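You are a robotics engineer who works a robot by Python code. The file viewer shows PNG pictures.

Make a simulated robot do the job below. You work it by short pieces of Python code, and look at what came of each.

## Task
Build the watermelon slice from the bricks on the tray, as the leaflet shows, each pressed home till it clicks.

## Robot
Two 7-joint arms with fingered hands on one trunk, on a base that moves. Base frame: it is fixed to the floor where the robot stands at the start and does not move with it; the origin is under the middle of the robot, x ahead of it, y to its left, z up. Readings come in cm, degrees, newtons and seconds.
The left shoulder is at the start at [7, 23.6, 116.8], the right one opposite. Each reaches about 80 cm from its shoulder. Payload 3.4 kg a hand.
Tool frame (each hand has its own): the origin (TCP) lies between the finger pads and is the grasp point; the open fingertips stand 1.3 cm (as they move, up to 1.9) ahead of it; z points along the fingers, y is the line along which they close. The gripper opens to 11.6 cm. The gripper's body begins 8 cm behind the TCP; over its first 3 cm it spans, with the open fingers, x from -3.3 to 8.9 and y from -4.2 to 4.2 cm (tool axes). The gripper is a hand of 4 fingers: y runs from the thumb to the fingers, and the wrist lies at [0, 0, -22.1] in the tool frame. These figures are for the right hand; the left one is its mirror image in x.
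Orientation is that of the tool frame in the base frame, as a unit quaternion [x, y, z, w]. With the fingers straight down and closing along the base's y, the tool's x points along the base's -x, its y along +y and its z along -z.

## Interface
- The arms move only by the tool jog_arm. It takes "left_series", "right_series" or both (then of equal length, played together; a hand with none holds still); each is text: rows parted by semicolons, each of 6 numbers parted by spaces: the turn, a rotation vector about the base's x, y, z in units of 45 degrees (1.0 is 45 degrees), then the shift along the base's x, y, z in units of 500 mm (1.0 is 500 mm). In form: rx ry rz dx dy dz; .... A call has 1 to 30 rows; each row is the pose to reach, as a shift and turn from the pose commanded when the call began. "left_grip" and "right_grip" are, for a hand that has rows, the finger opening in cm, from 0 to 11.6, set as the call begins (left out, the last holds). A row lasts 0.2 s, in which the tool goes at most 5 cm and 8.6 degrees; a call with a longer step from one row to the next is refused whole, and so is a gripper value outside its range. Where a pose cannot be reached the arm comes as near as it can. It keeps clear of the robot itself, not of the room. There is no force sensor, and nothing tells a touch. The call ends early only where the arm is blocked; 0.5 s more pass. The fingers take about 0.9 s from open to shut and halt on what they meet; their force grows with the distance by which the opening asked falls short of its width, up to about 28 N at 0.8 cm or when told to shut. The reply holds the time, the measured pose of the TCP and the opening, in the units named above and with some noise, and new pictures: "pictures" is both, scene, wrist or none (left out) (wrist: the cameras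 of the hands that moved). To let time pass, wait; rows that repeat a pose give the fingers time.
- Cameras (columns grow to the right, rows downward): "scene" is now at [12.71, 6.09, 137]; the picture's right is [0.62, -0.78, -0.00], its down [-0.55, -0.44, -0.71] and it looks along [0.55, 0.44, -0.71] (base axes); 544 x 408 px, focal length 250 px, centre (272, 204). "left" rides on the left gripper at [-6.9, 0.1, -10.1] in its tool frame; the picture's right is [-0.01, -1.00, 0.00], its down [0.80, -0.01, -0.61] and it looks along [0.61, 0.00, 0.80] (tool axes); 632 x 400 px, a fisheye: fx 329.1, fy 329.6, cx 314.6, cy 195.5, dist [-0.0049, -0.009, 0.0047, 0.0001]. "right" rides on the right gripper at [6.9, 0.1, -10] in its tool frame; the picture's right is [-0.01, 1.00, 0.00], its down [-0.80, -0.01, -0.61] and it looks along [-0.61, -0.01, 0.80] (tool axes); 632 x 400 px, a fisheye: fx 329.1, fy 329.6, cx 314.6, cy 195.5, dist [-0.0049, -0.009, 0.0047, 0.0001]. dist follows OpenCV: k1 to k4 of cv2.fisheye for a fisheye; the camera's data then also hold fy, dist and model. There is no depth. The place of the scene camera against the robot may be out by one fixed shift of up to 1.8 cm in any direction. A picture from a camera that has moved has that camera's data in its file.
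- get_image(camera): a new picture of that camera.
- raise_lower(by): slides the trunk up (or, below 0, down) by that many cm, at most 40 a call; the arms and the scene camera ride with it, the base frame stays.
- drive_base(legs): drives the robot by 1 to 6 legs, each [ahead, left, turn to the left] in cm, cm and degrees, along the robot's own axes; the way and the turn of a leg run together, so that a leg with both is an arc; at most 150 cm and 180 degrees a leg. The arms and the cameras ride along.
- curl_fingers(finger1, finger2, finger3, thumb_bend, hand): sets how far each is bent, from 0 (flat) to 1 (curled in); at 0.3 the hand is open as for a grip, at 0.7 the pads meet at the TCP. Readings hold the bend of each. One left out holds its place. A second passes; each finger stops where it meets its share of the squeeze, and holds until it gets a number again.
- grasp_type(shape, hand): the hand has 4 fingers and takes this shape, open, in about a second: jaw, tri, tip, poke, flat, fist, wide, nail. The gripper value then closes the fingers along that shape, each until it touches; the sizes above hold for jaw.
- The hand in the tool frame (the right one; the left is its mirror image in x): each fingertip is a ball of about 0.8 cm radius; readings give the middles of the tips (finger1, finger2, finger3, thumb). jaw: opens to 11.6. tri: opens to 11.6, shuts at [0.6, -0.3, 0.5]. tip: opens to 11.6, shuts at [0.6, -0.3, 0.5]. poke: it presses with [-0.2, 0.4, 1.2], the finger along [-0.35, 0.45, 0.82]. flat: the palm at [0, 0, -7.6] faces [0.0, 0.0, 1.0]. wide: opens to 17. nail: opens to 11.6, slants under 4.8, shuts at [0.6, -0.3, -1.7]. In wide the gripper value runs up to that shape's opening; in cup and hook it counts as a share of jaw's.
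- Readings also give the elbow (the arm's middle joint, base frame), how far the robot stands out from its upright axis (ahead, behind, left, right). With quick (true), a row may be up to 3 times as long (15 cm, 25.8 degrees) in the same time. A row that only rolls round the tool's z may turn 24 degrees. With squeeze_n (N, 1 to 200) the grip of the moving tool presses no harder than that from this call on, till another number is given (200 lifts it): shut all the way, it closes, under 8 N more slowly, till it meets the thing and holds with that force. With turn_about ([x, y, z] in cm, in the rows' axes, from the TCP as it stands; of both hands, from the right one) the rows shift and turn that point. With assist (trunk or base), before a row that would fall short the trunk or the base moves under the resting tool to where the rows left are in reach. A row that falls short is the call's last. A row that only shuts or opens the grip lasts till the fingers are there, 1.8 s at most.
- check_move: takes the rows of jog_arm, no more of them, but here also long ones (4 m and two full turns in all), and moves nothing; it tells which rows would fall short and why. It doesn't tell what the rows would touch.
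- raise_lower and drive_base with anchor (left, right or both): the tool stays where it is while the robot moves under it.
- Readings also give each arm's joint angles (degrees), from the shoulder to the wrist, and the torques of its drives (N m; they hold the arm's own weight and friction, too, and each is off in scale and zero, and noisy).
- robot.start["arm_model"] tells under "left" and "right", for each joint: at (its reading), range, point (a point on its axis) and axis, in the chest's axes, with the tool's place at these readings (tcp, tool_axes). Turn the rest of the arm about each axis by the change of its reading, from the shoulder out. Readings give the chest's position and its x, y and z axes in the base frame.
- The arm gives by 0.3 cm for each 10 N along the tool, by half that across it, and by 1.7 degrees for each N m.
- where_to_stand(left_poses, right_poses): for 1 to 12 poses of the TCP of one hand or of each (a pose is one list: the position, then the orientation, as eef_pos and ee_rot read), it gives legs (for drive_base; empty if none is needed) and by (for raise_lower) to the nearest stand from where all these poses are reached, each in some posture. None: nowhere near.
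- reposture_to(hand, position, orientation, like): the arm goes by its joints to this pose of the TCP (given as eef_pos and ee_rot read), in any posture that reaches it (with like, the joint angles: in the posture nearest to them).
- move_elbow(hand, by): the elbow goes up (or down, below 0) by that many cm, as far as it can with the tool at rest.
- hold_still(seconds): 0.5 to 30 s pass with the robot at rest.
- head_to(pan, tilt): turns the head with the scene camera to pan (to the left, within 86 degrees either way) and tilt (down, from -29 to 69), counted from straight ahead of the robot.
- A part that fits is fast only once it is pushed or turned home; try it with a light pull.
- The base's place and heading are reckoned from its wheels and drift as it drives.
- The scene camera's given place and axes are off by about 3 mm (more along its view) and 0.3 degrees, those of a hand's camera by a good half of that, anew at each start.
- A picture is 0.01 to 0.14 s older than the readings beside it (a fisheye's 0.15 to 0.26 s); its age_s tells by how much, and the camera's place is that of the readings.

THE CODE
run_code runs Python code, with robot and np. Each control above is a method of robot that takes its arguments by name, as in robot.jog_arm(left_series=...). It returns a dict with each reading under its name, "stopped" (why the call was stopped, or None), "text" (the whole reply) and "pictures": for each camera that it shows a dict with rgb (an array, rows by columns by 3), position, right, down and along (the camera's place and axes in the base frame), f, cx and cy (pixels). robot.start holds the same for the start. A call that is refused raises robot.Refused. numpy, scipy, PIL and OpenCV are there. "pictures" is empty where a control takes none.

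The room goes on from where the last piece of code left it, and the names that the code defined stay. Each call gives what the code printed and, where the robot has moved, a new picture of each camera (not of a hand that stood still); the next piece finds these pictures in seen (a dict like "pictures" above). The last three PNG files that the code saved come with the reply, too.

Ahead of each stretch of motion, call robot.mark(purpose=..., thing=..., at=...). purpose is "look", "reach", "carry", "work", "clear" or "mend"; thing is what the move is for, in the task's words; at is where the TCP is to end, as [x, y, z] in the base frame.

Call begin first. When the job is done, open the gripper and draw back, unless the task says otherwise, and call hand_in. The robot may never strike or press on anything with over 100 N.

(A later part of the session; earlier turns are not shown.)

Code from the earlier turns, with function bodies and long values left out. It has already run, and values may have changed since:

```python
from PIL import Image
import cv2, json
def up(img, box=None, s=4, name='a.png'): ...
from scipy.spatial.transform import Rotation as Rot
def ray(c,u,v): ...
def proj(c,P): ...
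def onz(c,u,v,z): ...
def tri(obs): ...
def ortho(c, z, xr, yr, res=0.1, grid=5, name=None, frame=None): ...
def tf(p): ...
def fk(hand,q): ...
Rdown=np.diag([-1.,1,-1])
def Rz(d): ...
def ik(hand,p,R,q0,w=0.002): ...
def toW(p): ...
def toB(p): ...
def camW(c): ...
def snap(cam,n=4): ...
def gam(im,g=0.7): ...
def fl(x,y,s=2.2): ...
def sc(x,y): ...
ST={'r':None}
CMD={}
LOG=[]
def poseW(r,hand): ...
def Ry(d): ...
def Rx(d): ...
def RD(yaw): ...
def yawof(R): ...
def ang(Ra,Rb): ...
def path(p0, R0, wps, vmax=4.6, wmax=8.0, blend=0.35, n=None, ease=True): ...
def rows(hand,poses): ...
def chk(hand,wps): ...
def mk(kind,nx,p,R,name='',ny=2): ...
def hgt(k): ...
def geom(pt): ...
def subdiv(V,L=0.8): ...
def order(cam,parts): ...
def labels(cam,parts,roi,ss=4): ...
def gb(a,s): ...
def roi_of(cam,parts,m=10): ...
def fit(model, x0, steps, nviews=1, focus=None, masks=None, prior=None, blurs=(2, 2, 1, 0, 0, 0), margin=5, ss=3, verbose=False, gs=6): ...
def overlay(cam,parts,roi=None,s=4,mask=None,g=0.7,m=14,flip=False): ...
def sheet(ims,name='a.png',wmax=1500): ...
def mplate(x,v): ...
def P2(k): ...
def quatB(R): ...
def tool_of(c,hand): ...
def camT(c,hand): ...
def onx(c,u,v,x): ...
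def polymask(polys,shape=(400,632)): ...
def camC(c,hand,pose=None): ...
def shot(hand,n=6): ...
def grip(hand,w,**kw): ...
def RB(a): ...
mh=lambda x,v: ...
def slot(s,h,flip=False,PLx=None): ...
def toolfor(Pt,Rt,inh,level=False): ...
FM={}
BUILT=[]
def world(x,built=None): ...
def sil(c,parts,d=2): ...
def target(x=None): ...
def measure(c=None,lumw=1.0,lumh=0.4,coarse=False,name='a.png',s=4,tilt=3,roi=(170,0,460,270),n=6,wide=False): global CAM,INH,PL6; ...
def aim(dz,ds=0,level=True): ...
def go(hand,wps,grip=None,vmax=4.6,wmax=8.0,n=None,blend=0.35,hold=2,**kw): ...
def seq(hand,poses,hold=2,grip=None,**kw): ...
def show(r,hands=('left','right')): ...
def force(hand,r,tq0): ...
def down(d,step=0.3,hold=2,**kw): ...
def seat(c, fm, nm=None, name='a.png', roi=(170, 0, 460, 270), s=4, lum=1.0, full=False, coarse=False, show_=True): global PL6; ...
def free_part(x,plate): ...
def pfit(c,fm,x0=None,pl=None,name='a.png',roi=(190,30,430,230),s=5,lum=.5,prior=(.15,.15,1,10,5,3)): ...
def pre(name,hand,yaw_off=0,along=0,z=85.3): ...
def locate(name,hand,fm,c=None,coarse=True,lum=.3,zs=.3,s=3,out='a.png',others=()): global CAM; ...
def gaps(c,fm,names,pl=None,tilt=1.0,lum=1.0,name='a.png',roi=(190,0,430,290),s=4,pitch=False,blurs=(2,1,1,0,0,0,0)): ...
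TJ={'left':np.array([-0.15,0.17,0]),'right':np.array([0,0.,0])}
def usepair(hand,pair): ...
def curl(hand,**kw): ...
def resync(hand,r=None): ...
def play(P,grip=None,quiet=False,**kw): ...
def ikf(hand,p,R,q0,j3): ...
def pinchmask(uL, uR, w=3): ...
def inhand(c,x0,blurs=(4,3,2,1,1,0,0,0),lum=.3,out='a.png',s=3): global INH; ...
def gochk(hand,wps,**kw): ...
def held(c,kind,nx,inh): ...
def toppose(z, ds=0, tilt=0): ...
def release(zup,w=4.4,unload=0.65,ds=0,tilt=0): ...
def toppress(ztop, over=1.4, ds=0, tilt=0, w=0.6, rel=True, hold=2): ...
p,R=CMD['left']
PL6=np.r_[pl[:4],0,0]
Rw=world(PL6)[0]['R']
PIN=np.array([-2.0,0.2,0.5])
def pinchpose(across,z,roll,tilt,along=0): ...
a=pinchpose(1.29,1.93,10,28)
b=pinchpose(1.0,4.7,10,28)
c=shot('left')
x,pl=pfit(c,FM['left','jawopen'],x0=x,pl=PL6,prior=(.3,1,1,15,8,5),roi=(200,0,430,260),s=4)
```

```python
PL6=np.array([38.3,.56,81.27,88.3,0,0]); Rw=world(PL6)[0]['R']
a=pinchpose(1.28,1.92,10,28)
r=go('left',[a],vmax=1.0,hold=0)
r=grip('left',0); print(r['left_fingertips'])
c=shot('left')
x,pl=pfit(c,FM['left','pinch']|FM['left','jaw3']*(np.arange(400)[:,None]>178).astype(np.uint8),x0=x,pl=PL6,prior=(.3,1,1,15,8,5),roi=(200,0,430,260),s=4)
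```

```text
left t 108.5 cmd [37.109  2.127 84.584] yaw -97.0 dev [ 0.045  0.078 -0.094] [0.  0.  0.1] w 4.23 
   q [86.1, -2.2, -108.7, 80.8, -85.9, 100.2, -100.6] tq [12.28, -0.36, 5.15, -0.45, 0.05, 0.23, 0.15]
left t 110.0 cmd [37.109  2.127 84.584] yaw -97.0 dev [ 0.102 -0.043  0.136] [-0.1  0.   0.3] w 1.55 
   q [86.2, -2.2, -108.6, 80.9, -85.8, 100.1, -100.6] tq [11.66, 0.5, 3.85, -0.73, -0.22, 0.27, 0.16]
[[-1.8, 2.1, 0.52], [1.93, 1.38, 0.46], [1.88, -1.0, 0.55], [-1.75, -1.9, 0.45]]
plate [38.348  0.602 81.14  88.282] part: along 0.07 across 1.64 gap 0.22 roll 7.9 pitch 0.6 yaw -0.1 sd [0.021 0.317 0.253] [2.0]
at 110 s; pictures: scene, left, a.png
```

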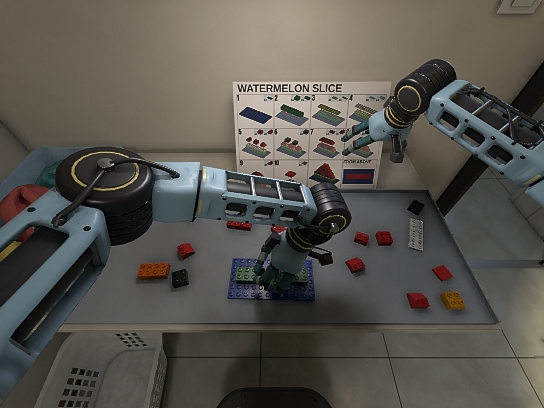

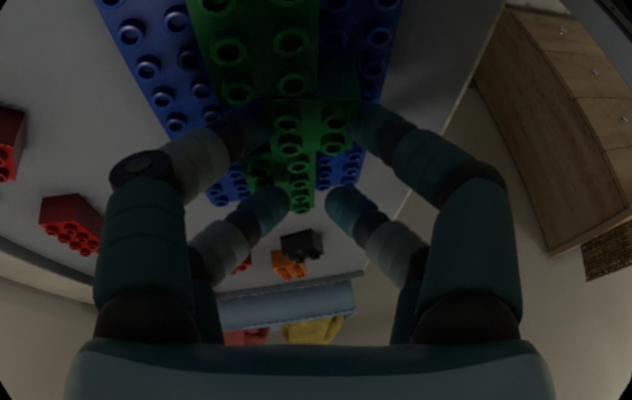

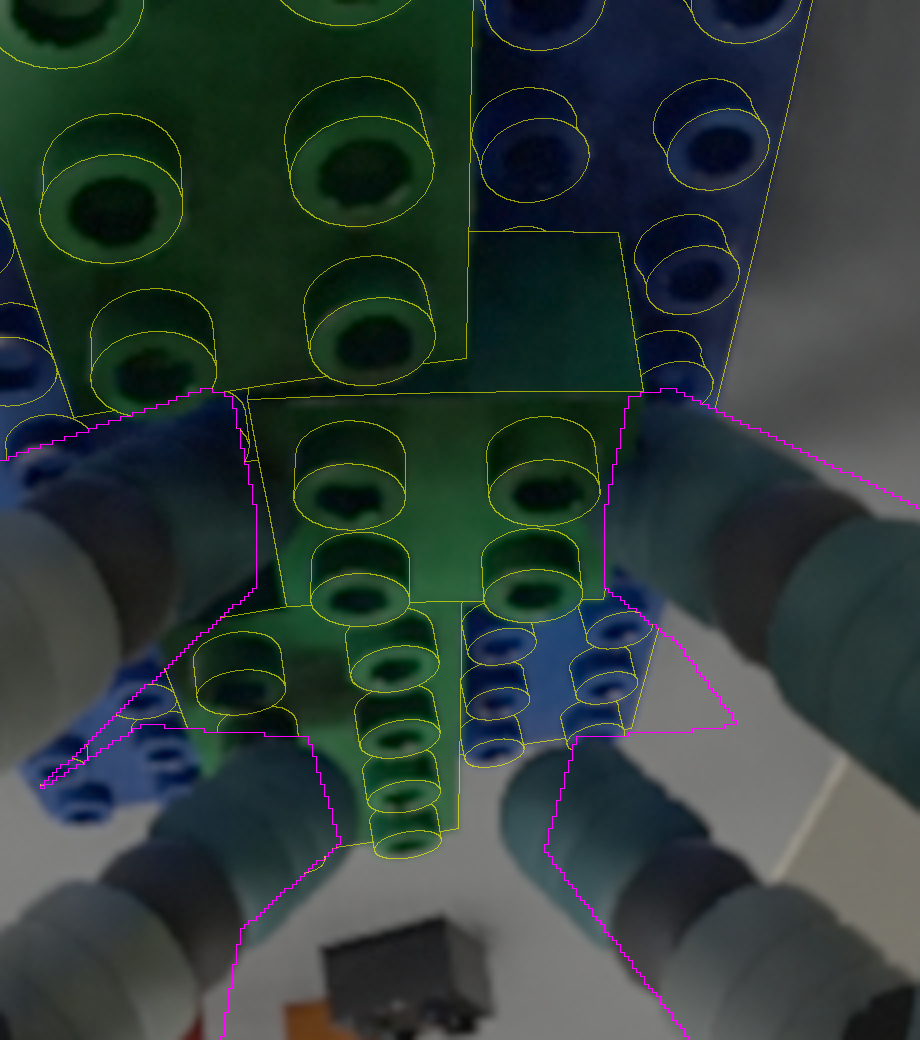

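```python
def about(pose,axis,deg,pt,shift=(0,0,0)):
    Q=Rot.from_rotvec(np.array(axis)*np.radians(deg)).as_matrix(); return pt+Q@(pose[0]-pt)+shift,Q@pose[1]
piv=PL6[:3]+Rw@[0,0.05,0]; P0=CMD['left']
r=seq('left',[about(P0,Rw[:,0],d,piv,[0,0,z]) for d,z in ((2,.05),(4,.15),(4,.4),(2,.65),(0,.85))],hold=2); print(r['left_fingertips'],r['left_joint torques'])
c=shot('left'); FM['left','tiltpinch']=FM['left','pinch']|polymask([[(270,182),(295,195),(290,225),(200,300),(200,230)],[(352,182),(320,195),(325,225),(420,300),(420,230)]])
f=fit(lambda y,v:(c,world(y)),PL6,[.03,.03,.05,.3,.4,.4],masks=[FM['left','tiltpinch']|polymask([[(255,50),(372,50),(372,165),(255,165)]])],blurs=(4,3,2,1,1,0,0,0),prior=[1,1,1,5,5,5],lum=1); print(f['x'])
x,pl=pfit(c,FM['left','tiltpinch'],x0=[0,1.6,.9,8,0,0],pl=f['x'],prior=(.3,1,1,15,8,5),roi=(200,0,430,260),s=4)
```

```text
left t 112.0 cmd [37.109  2.127 85.434] yaw -97.0 dev [ 0.016 -0.153  0.086] [ 0.1 -0.1 -0.1] w 0.0 
   q [87.1, -2.1, -108.0, 81.4, -85.3, 101.1, -100.6] tq [10.58, -0.84, 4.67, -0.19, 0.67, 0.07, 0.06]
[[-1.96, 0.53, 0.39], [1.88, 0.43, 0.57], [1.92, -0.43, 0.32], [-1.76, -0.38, 0.16]] [10.58, -0.84, 4.67, -0.19, 0.67, 0.07, 0.06]
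[37.88   0.613 81.402 89.409 -3.28   5.012]
plate [37.535  0.688 81.11  88.324] part: along 0.67 across 2.09 gap 0.48 roll 18.1 pitch -2.6 yaw 3.8 sd [0.049 0.999 0.811] [1.7]
at 112 s; pictures: scene, left, a.png
```

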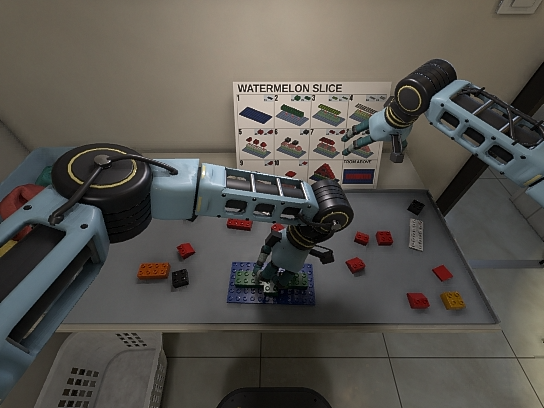

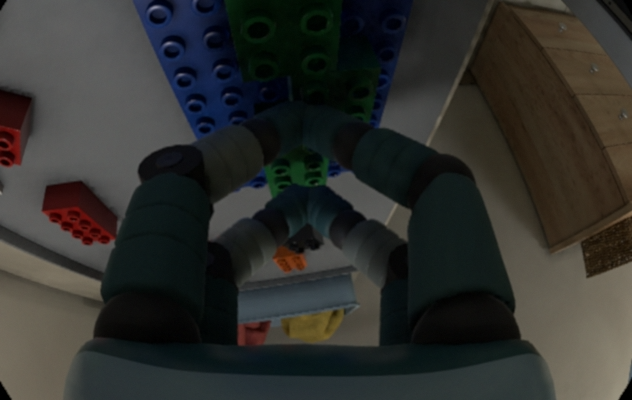

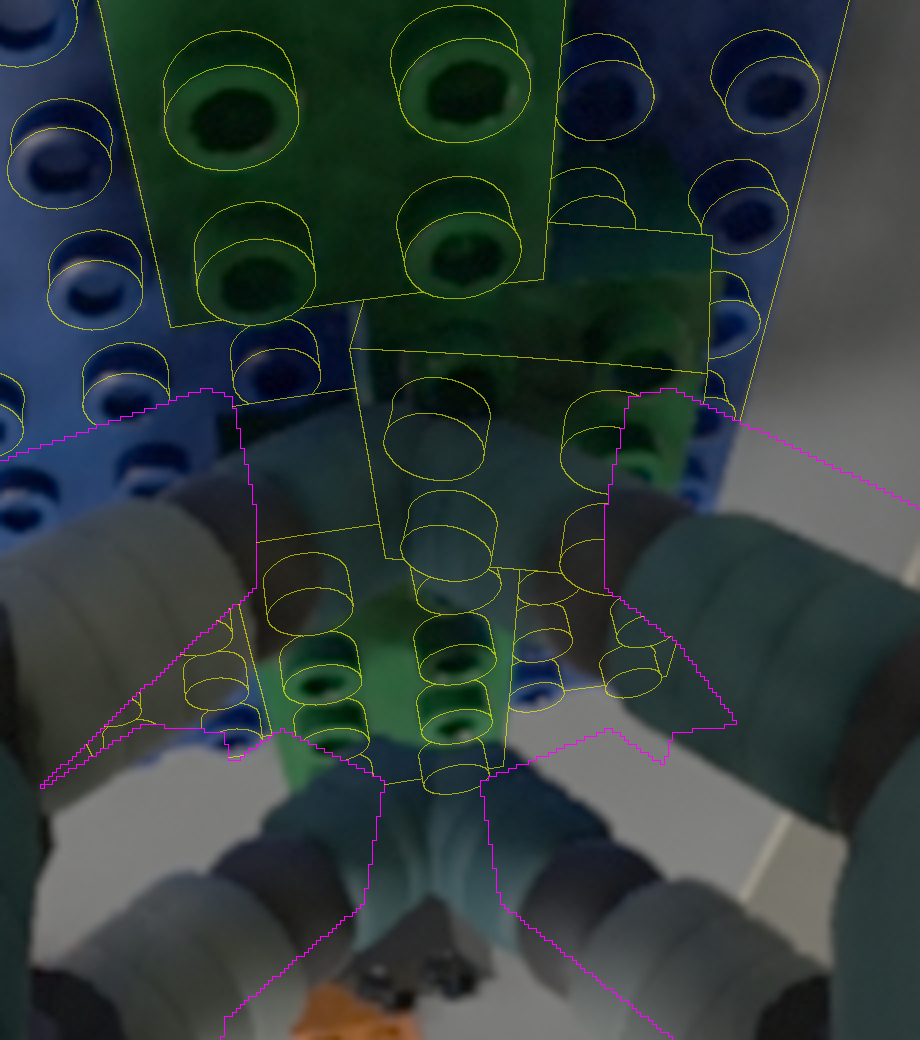

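```python
PL6=np.array([37.55,.66,81.3,88.3,0,0]); Rw=world(PL6)[0]['R']
p,R=CMD['left']
r=seq('left',[(p+[0,0,z],R) for z in (.6,1.4,2.0)],hold=0,quiet=True)
r=go('left',[pinchpose(1.3,5.0,5,22)],grip=4.6,n=3,hold=2)
c=shot('left'); up(gam(c['f32'],.5),(190,0,440,240),5,'b.png')
x,pl=pfit(c,FM['left','jawopen'],x0=[0,1.6,.2,4,0,0],pl=PL6,prior=(.3,1,1,15,8,5),roi=(200,0,430,260),s=4)
```

```text
left t 114.6 cmd [36.207  2.368 87.526] yaw -93.7 dev [ 0.223 -0.173  0.024] [ 0.1 -0.1  0.1] w 4.5 
   q [90.4, 5.0, -105.2, 94.6, -87.2, 97.0, -93.1] tq [12.84, 0.07, 5.61, -0.57, 0.05, 0.12, 0.17]
plate [37.279  0.617 81.185 88.155] part: along -0.03 across 1.61 gap 0.11 roll 0.8 pitch -0.3 yaw -0.1 sd [0.022 0.32  0.289] [2.0]
at 115 s; pictures: scene, left, b.png, a.png
```

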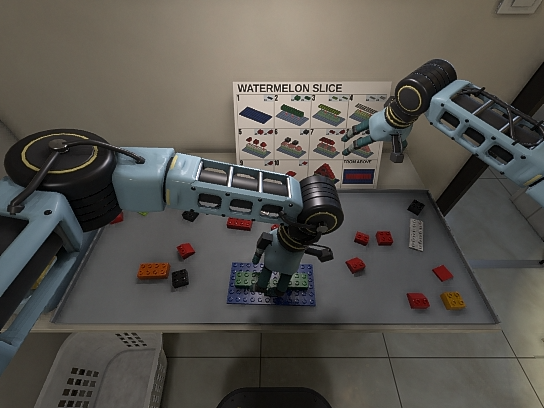

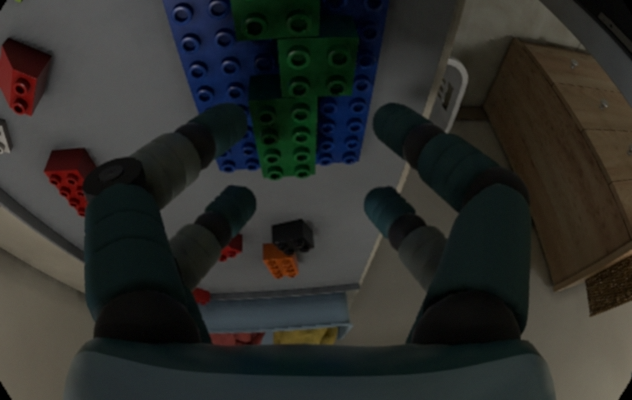

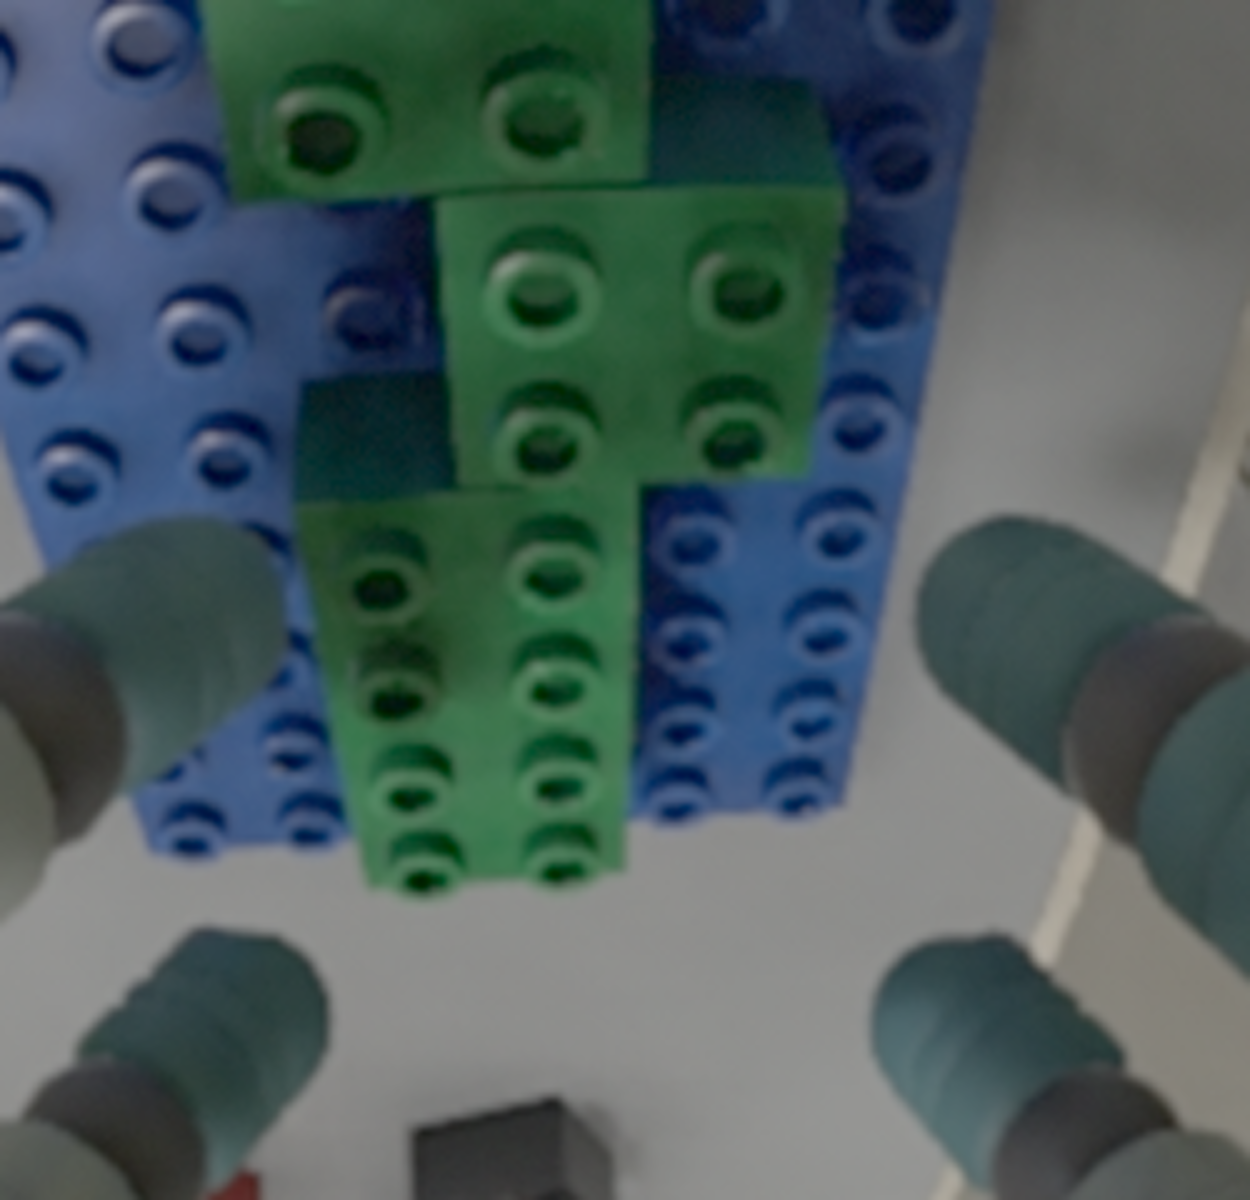

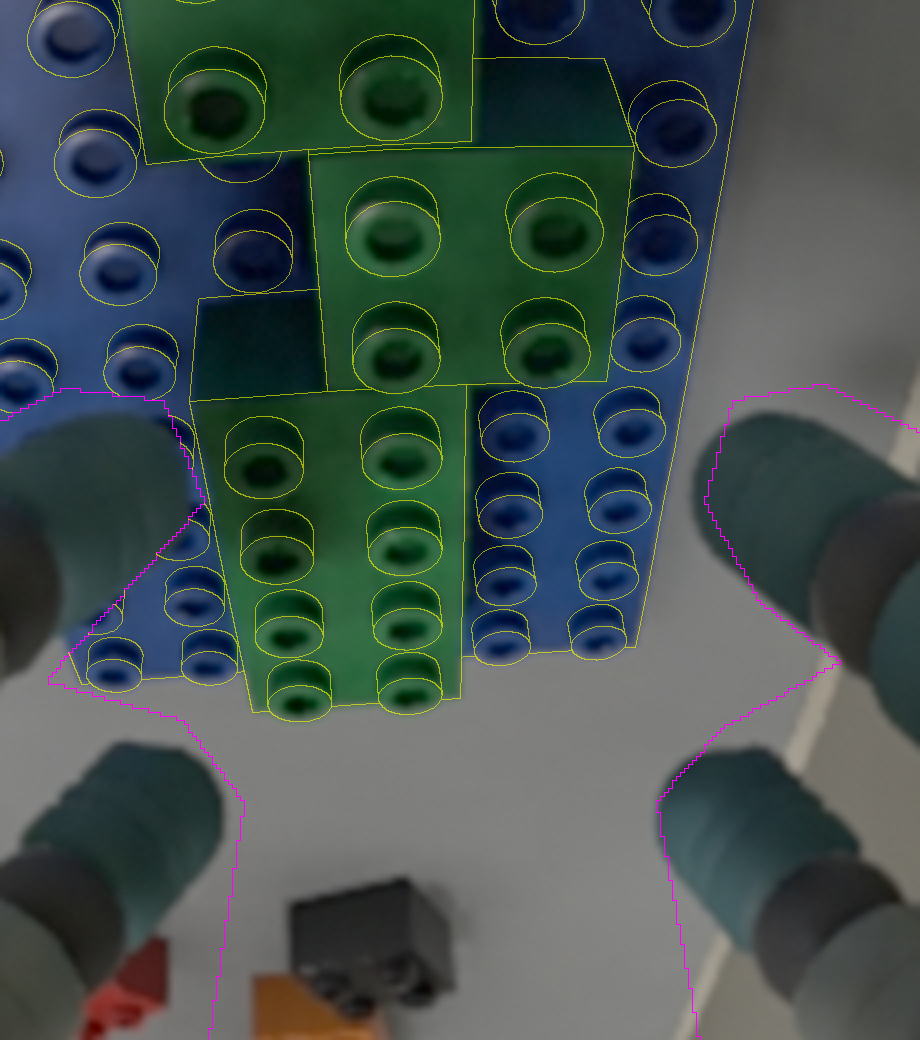

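```python
PL6=np.array([37.42,.5,81.35,88.2,0,0]); Rw=world(PL6)[0]['R']
r=robot.grasp_type(shape='jaw',hand='left'); ST['r']=r
def handpose(hand,pair,along,across,z,roll=0,tilt=0,yaw=None):
    # pair: 1 near the camera, 2 far, 0 both; tilt>0 lowers the near pair; the point is the middle of the pair's tips
    sg=1 if hand=='left' else -1; yw=(PL6[3]-180 if hand=='left' else PL6[3]) if yaw is None else yaw; Rw=world(PL6)[0]['R']
    R=Rot.from_rotvec(Rw[:,0]*np.radians(roll)).as_matrix()@RD(yw)@Ry(tilt*sg); C=PL6[:3]+Rw@[along,across,z]
    return C-R@(TJ[hand]+[{0:0,1:-1.9,2:1.9}[pair]*sg,0,.5]),R
Lw=[handpose('left',2,1,1.6,7.0,0,-8),handpose('left',2,-.25,1.6,4.6,0,-35)]
Rt_=handpose('right',2,-6.4,0,5.6,0,20); p0,R0=CMD['right']
Rwp=[(p0+[-9,0,1],Rz(25)@Ry(-15)@Rdown),(Rt_[0]+[2,-6,3],Rt_[1]),Rt_]
PLl=path(*CMD['left'],Lw); PRr=path(*CMD['right'],Rwp); print(len(PLl),len(PRr))
N=max(len(PLl),len(PRr)); PLl+= [PLl[-1]]*(N-len(PLl)+2); PRr+=[PRr[-1]]*(N-len(PRr)+2)
t=robot.check_move(left_series=rows('left',PLl),right_series=rows('right',PRr))['text']; print(t); assert 'every row' in t
robot.mark(purpose="mend",thing="blue base plate",at=toB(Rt_[0]).tolist())
r=play({'left':PLl,'right':PRr},{'left':4.4,'right':1.3}); print(r['right_fingertips'])
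cl=shot('left'); cr=shot('right')
sheet([cv2.resize(gam(z['f32'],.55)[:330,150:480],None,fx=2.3,fy=2.3,interpolation=cv2.INTER_CUBIC) for z in (cl,cr)],wmax=1600)
```

```text
9 15
every row is in reach
left fingertips at the last pose, as now bent (base frame): [[57.1, 42.6, 88.0], [56.3, 45.6, 85.8], [43.9, 42.2, 85.8], [44.7, 39.2, 88.0]]
right fingertips at the last pose, as now bent (base frame): [[47.9, 33.0, 85.6], [46.9, 36.5, 86.9], [59.7, 39.9, 87.0], [60.6, 36.5, 85.7]]
left t 119.6 cmd [35.607 -0.84  87.363] yaw -91.8 dev [0.103 0.066 0.047] [-0.2  0.1 -0.1] w 4.28 
   q [75.5, 44.3, -97.0, 121.7, -98.5, 47.1, -106.8] tq [10.72, 0.05, 5.68, 1.13, 0.17, -0.58, 0.15]
right t 119.6 cmd [37.158 -7.852 86.77 ] yaw 88.2 dev [-0.347 -0.107  0.03 ] [ 0.  -0.2 -0.1] w 1.32 
   q [61.4, 52.0, -78.2, 125.0, 75.2, -71.6, -108.0] tq [8.12, 0.44, 5.2, 2.1, 0.06, 0.45, 0.01]
[[1.85, 1.39, 0.5], [-1.94, 1.46, 0.51], [-1.86, -1.41, 0.48], [1.88, -1.51, 0.52]]
at 120 s; pictures: scene, right, left, a.png
```

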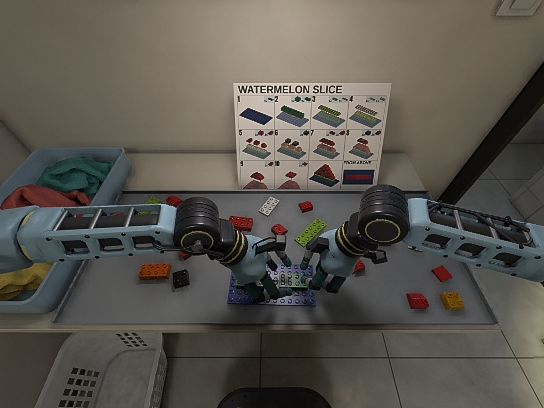

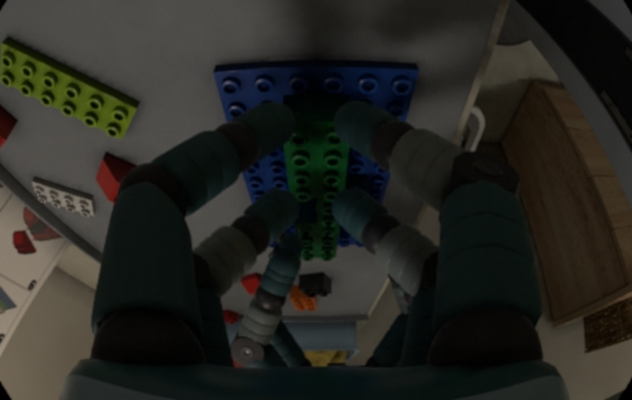

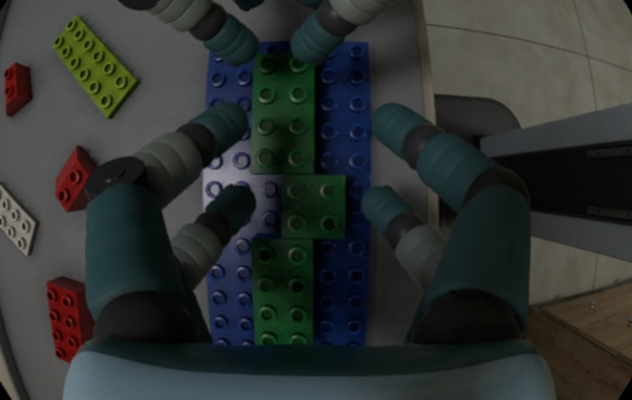

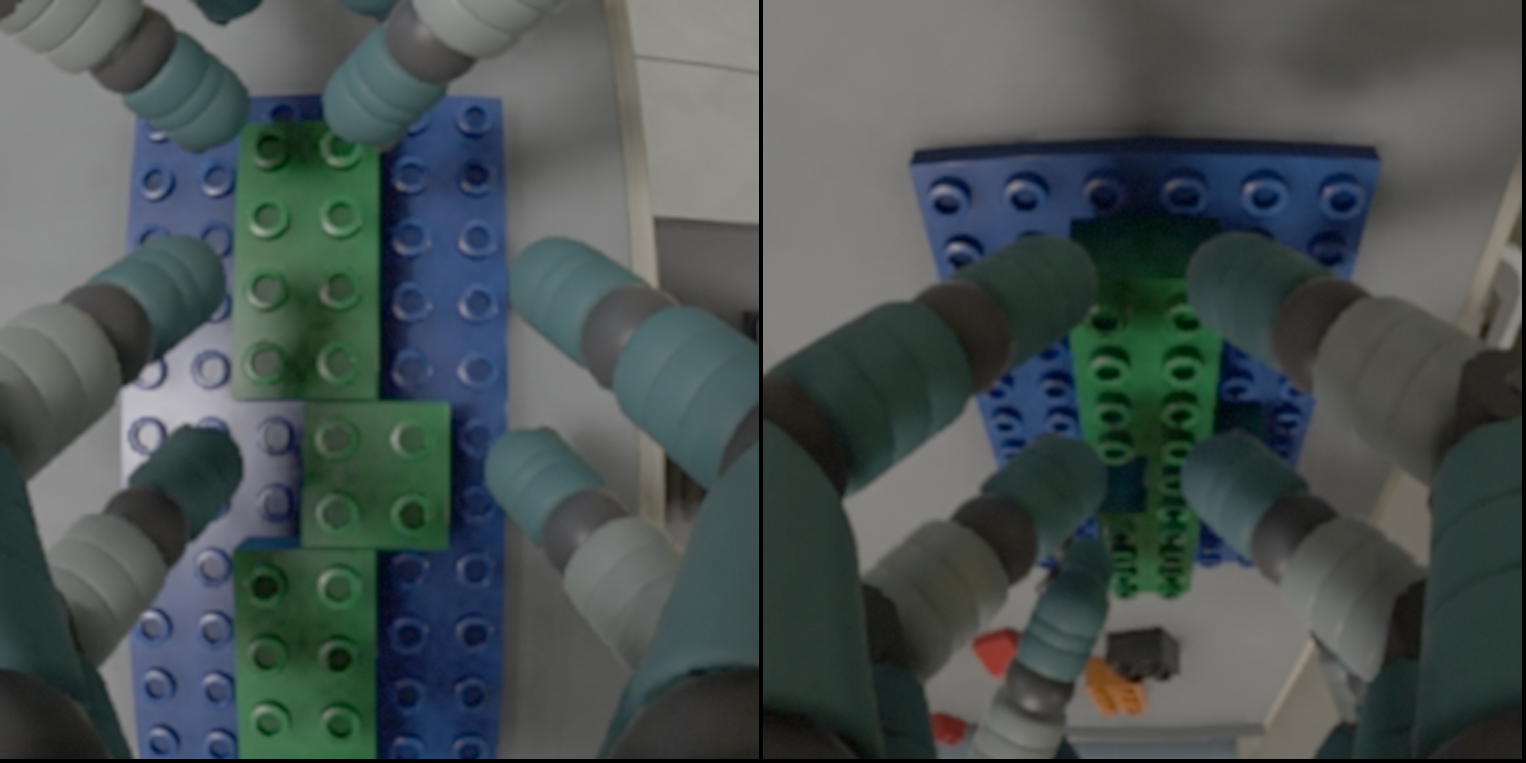

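```python
CMD['right']=(CMD['right'][0]+[-.28,-.08,.03],CMD['right'][1]); cr=camC(cr,'right'); TJ['right']=np.array([.08,.07,0])
def mir(m): return np.ascontiguousarray(np.roll(m[:,::-1],-5,1))
FM['right','press13']=polymask([[(297,122),(285,99),(262,100),(120,160),(80,400),(310,400),(303,210),(295,186),(270,185),(225,215),(225,185),(290,146)],[(331,122),(342,98),(365,99),(520,150),(550,400),(330,400),(329,210),(338,186),(360,185),(410,215),(410,185),(338,146)],[(0,265),(632,265),(632,400),(0,400)]])
mL=FM['left','jawopen']|polymask([[(100,0),(410,0),(345,45),(325,68),(290,68),(285,40),(265,40),(255,68),(215,68)]])
x,plL=pfit(cl,mL,x0=[0,1.6,.1,0,0,0],pl=PL6,prior=(.3,.3,1,5,5,5),roi=(190,20,400,330),s=3)
f=fit(lambda y,v:(cr,free_part(x,y)),PL6,[.03,.03,.05,.3,.4,.4],masks=[FM['right','press13']],blurs=(4,3,2,1,1,0,0,0),prior=[1,1,1,5,.3,.3],lum=1); plR=f['x']; print(plR,f['rms'])
Image.fromarray(overlay(cr,free_part(x,plR),roi=(190,30,440,270),s=4,mask=FM['right','press13'],g=.55)).save('b.png')
```

```text
plate [37.285  0.467 81.394 88.313] part: along -0.03 across 1.40 gap 0.40 roll -5.6 pitch 1.3 yaw 0.3 sd [0.047 0.489 0.785] [2.5]
[37.04   0.387 81.425 88.194 -0.211 -0.022] [4.6]
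at 120 s; pictures: a.png, b.png
```

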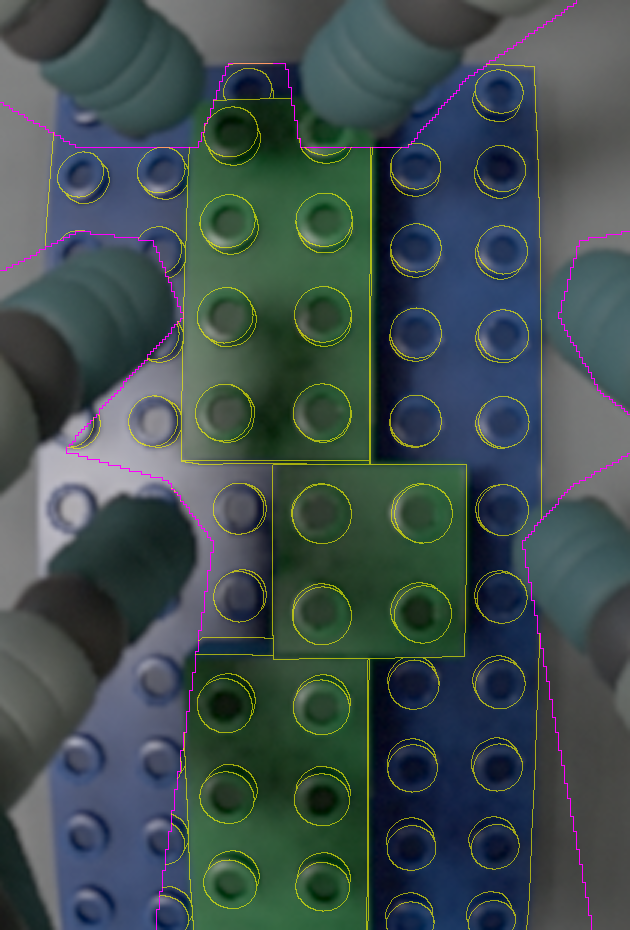

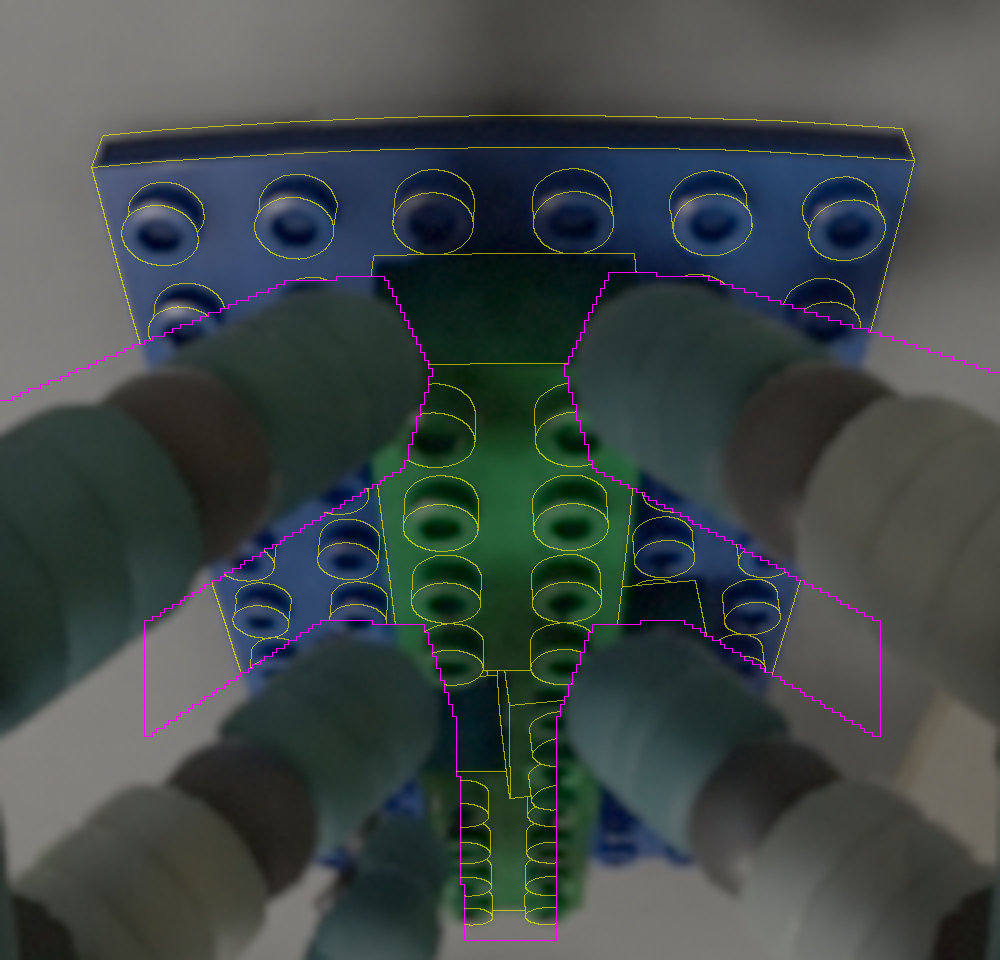

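```python
CMD['right']=(CMD['right'][0]+(plL-plR)[:3],CMD['right'][1]); PL6=np.r_[plL[:4],0,0]; Rw=world(PL6)[0]['R']
TQR=np.array(LOG[-1]['right_joint torques']); TQ0=np.array(LOG[-1]['left_joint torques'])
PRr=[handpose('right',2,-6.4,0,z,0,20) for z in (5.0,4.1,3.4,3.0,2.65,2.3,2.0,2.0,2.0)]
PLl=[handpose('left',2,-.25,1.6,z,0,-35) for z in (4.4,3.9,3.2,2.5,1.9,1.45,1.2,1.2,1.2)]
r=play({'left':PLl,'right':PRr}); print(force('right',r,TQR),r['right_fingertips']); print(force('left',r,TQ0),r['left_fingertips'])
cl=shot('left'); cr=shot('right')
sheet([cv2.resize(gam(z['f32'],.55)[:330,150:480],None,fx=2.3,fy=2.3,interpolation=cv2.INTER_CUBIC) for z in (cl,cr)],wmax=1600)
```

```text
left t 122.3 cmd [35.475 -0.877 84.007] yaw -91.7 dev [0.02  0.22  0.023] [-0.2  0.1 -0.2] w 4.29 
   q [71.7, 43.0, -99.2, 118.4, -101.8, 44.0, -108.4] tq [10.66, -0.62, 5.77, 1.2, 0.18, -0.67, 0.11]
right t 122.3 cmd [37.111 -7.813 83.241] yaw 88.3 dev [-0.187  0.091  0.279] [ 0.3 -0.3  0. ] w 1.42 
   q [58.1, 51.1, -80.4, 121.9, 71.7, -67.9, -110.1] tq [6.09, 2.66, 2.36, 0.76, -0.47, -0.6, 0.02]
(array([0.97 , 3.972, 6.216]), np.float64(8.562414105982203)) [[1.85, 1.39, 0.5], [-1.82, 1.57, 0.51], [-1.9, -1.51, 0.37], [1.88, -1.51, 0.52]]
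(array([-0.269,  1.868,  0.771]), np.float64(-0.31550170909805286)) [[-1.9, 3.02, 0.54], [1.92, 3.01, 0.48], [1.95, -2.97, 0.48], [-1.9, -2.99, 0.53]]
at 122 s; pictures: scene, right, left, a.png
```

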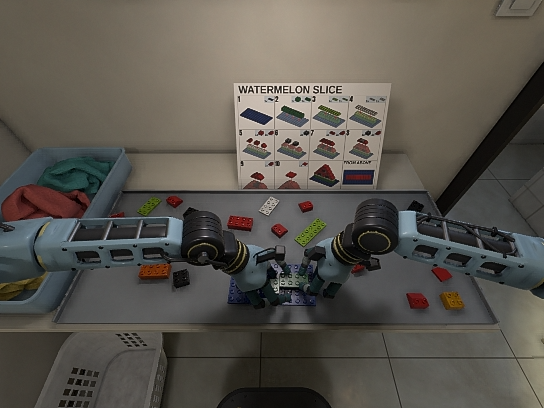

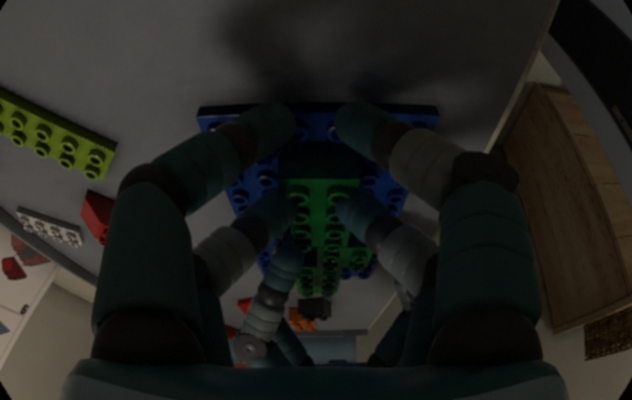

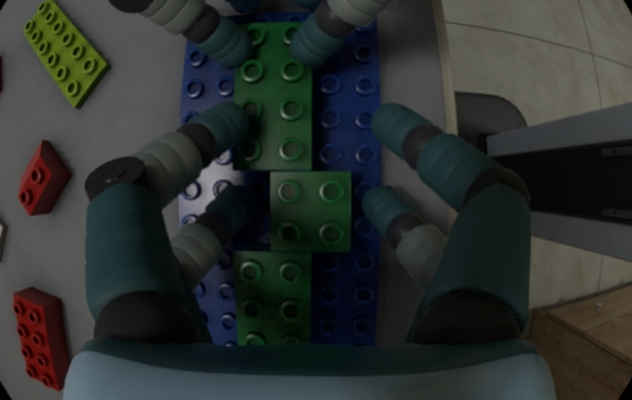

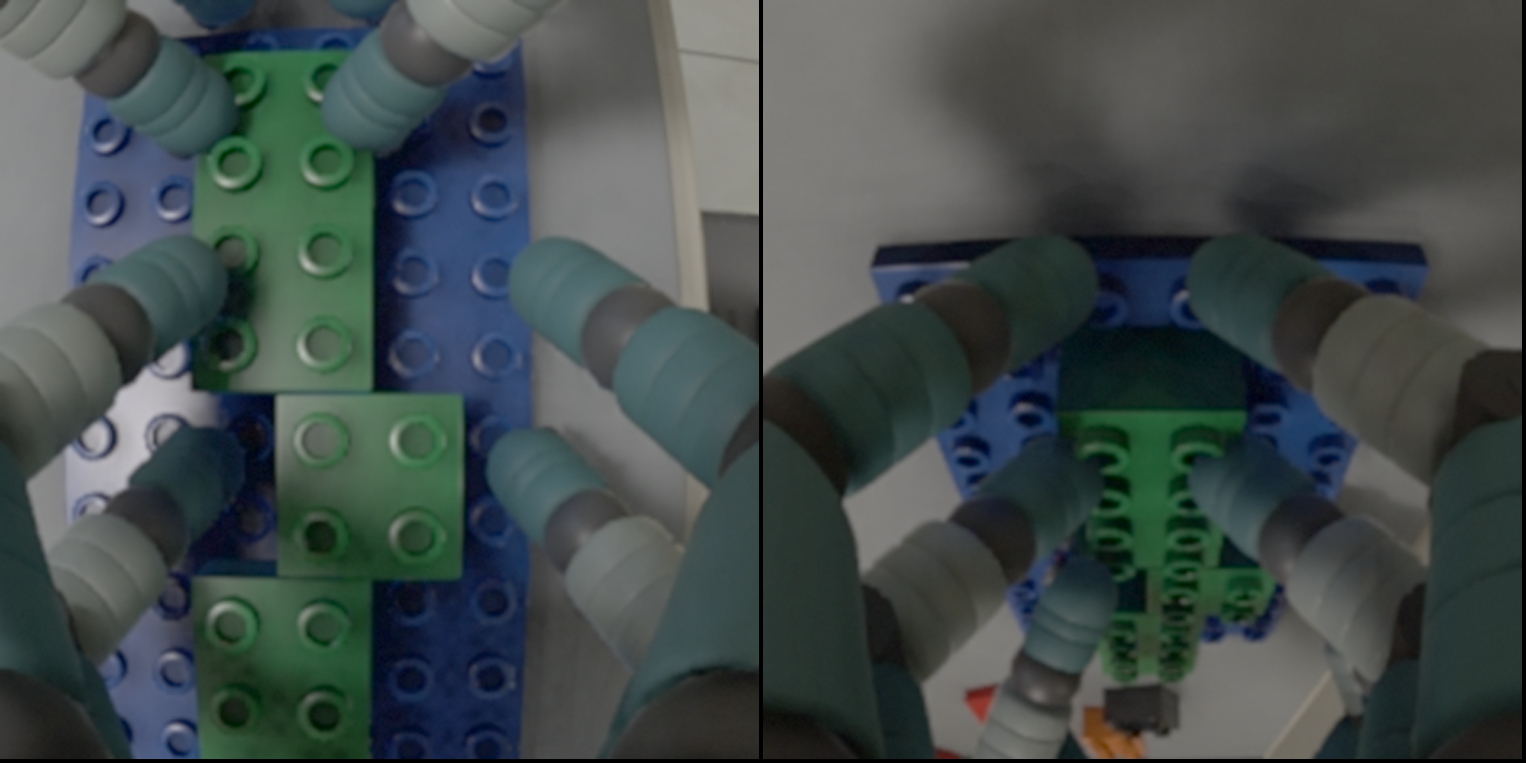

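```python
r=seq('right',[handpose('right',2,-6.4,0,z,0,20) for z in (2.0,1.95,1.8,1.65)],grip=0.8,hold=1); print(force('right',r,TQR),r['right_fingertips'])
robot.mark(purpose="mend",thing="green 2x2 brick",at=toB(CMD['left'][0]+[0,0,1]).tolist())
r=grip('left',0); print(force('left',r,TQ0),r['left_fingertips'],force('right',r,TQR))
cl=shot('left'); cr=shot('right')
sheet([cv2.resize(gam(z['f32'],.55)[:330,150:480],None,fx=2.3,fy=2.3,interpolation=cv2.INTER_CUBIC) for z in (cl,cr)],wmax=1600)
```

```text
right t 124.0 cmd [37.111 -7.813 82.891] yaw 88.3 dev [0.065 0.026 0.719] [ 0.7 -0.8 -0.1] w 0.84 
   q [57.9, 51.3, -80.3, 122.0, 71.3, -67.3, -110.3] tq [2.05, 1.66, -0.98, 0.04, 0.05, -1.24, 0.01]
(array([ 2.524,  0.397, 17.097]), np.float64(18.79691915746482)) [[1.91, 1.1, 0.52], [-1.87, 1.37, 0.56], [-1.87, -0.77, 0.13], [1.93, -1.22, 0.47]]
left t 129.3 cmd [35.475 -0.877 84.007] yaw -91.7 dev [-0.035  0.038 -0.007] [-0.  -0.1 -0.2] w 0.7 
   q [71.7, 42.8, -99.2, 118.4, -102.1, 44.0, -108.1] tq [10.03, 0.31, 5.04, 0.5, -0.11, -0.43, 0.13]
(array([-0.793,  0.577,  2.865]), np.float64(2.2366902566116487)) [[-1.95, -0.23, -0.04], [1.96, 2.48, 0.42], [1.86, -0.93, 0.56], [-1.9, -0.85, 0.45]] (array([ 2.606,  1.037, 16.763]), np.float64(18.79870695941419))
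at 133 s; pictures: scene, right, left, a.png
```

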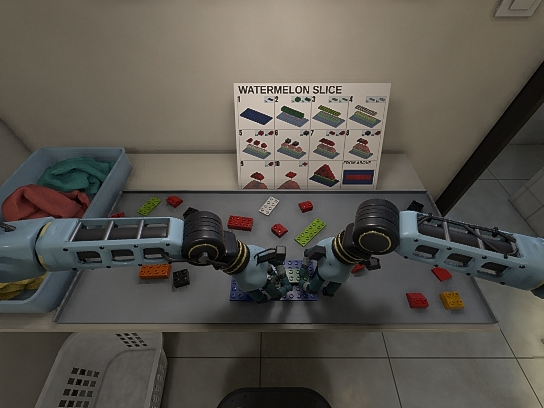

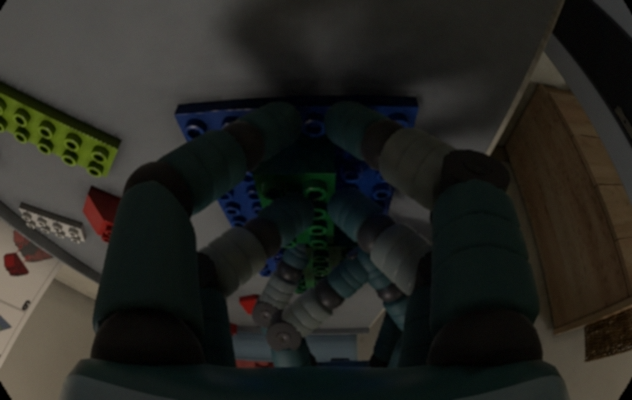

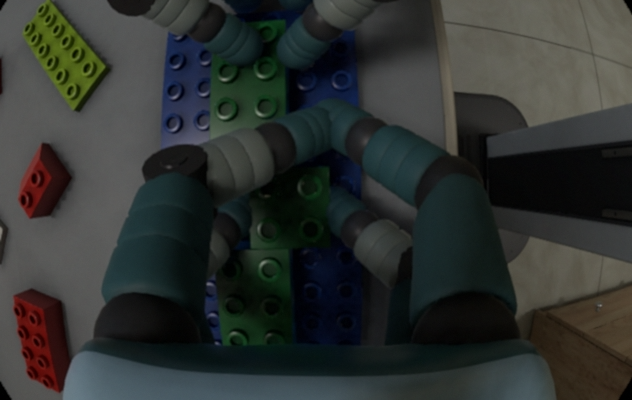

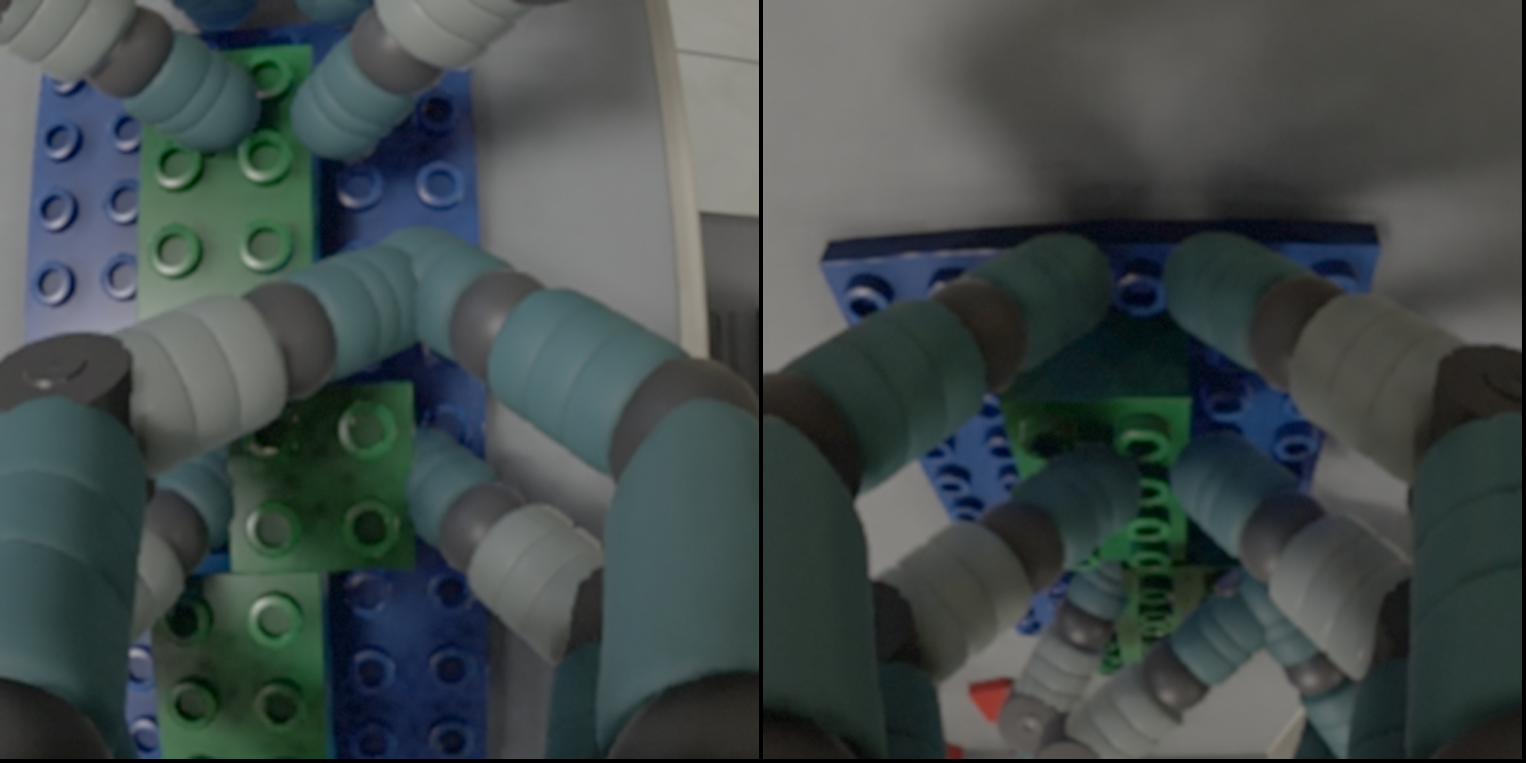

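```python
mL2=polymask([[(100,0),(410,0),(345,45),(312,74),(280,70),(273,45),(268,45),(258,68),(215,70),(190,45)],[(140,150),(250,125),(330,96),(365,108),(490,165),(540,400),(360,400),(380,280),(326,222),(326,182),(350,185),(340,152),(325,152),(270,180),(252,195),(250,235),(230,250),(215,290),(215,400),(80,400)],[(0,340),(632,340),(632,400),(0,400)]])
f=fit(lambda y,v:(cl,free_part([0,1.6,.1,0,0,0],y)),PL6+[.7,-.1,0,2,0,0],[.03,.03,.05,.3,.4,.4],masks=[mL2],blurs=(5,4,3,2,1,1,0,0,0),prior=[1,1,1,5,.5,.5],lum=1); print(f['x'],f['rms'])
Image.fromarray(overlay(cl,free_part([0,1.6,.1,0,0,0],f['x']),roi=(140,0,420,345),s=3,mask=mL2,g=.55)).save('a.png')
```

```text
[38.136  0.257 81.465 90.114 -0.049 -0.338] [6.7]
at 133 s; pictures: a.png
```

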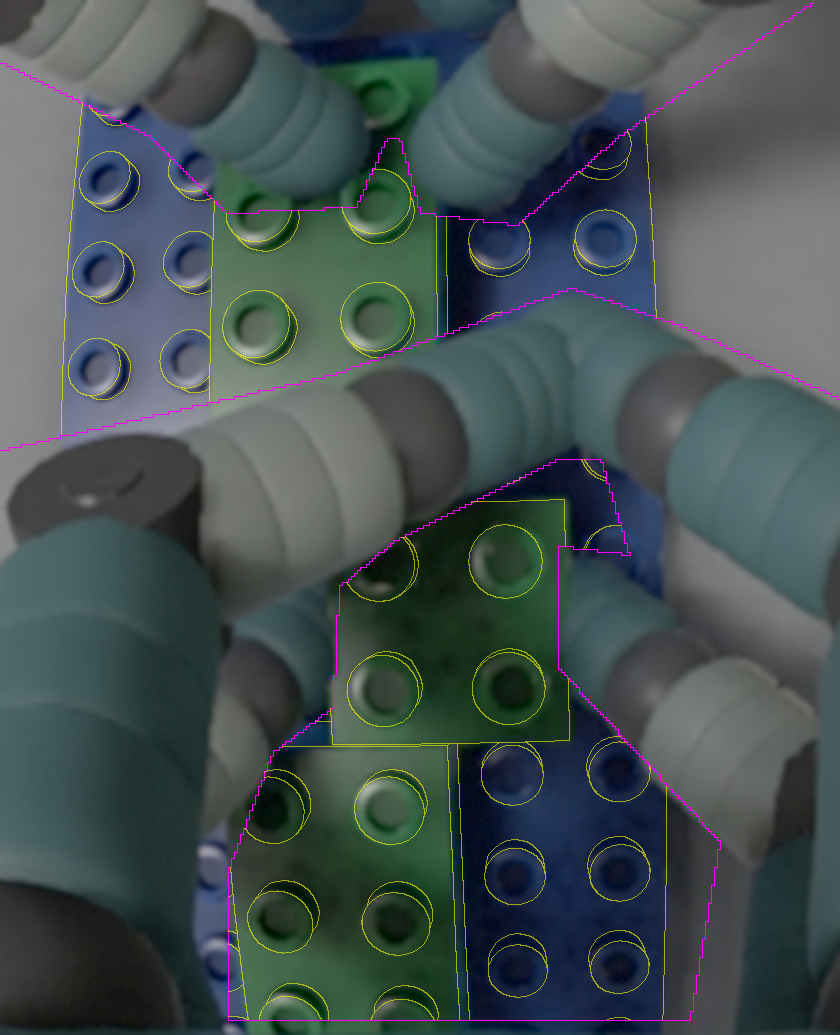

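```python
PL6=np.r_[f['x'][:4],0,0]; PL6[2]=81.4; Rw=world(PL6)[0]['R']
piv=PL6[:3]+Rw@[0,0.05,0.1]; P0=CMD['left']
r=seq('left',[about(P0,Rw[:,0],d,piv,[0,0,z]) for d,z in ((3,.03),(6,.07),(9,.11),(12,.15))],hold=1); print(force('left',r,TQ0),r['left_fingertips'],force('right',r,TQR),r['right_fingertips'])
cl=shot('left',3); cr=shot('right',3)
sheet([cv2.resize(gam(z['f32'],.5)[:340,150:480],None,fx=2.3,fy=2.3,interpolation=cv2.INTER_CUBIC) for z in (cl,cr)],wmax=1600)
```

```text
left t 136.7 cmd [36.053 -0.876 84.646] yaw -83.3 dev [ 0.052 -0.112 -0.086] [-0.   0.2  0.2] w 0.7 
   q [70.8, 39.8, -95.2, 109.0, -82.5, 50.6, -118.0] tq [12.0, 0.21, 6.72, 0.94, 0.13, -0.48, 0.1]
(array([-0.904, -0.982, -2.789]), np.float64(-2.893048504619744)) [[-1.95, -0.23, -0.04], [1.96, 2.48, 0.42], [1.86, -0.93, 0.56], [-2.02, -0.83, 0.35]] (array([ 2.961,  2.519, 17.272]), np.float64(20.174410732356055)) [[1.87, 1.17, 0.41], [-1.87, 1.37, 0.56], [-1.87, -0.77, 0.13], [1.93, -1.22, 0.47]]
at 139 s; pictures: scene, left, a.png
```

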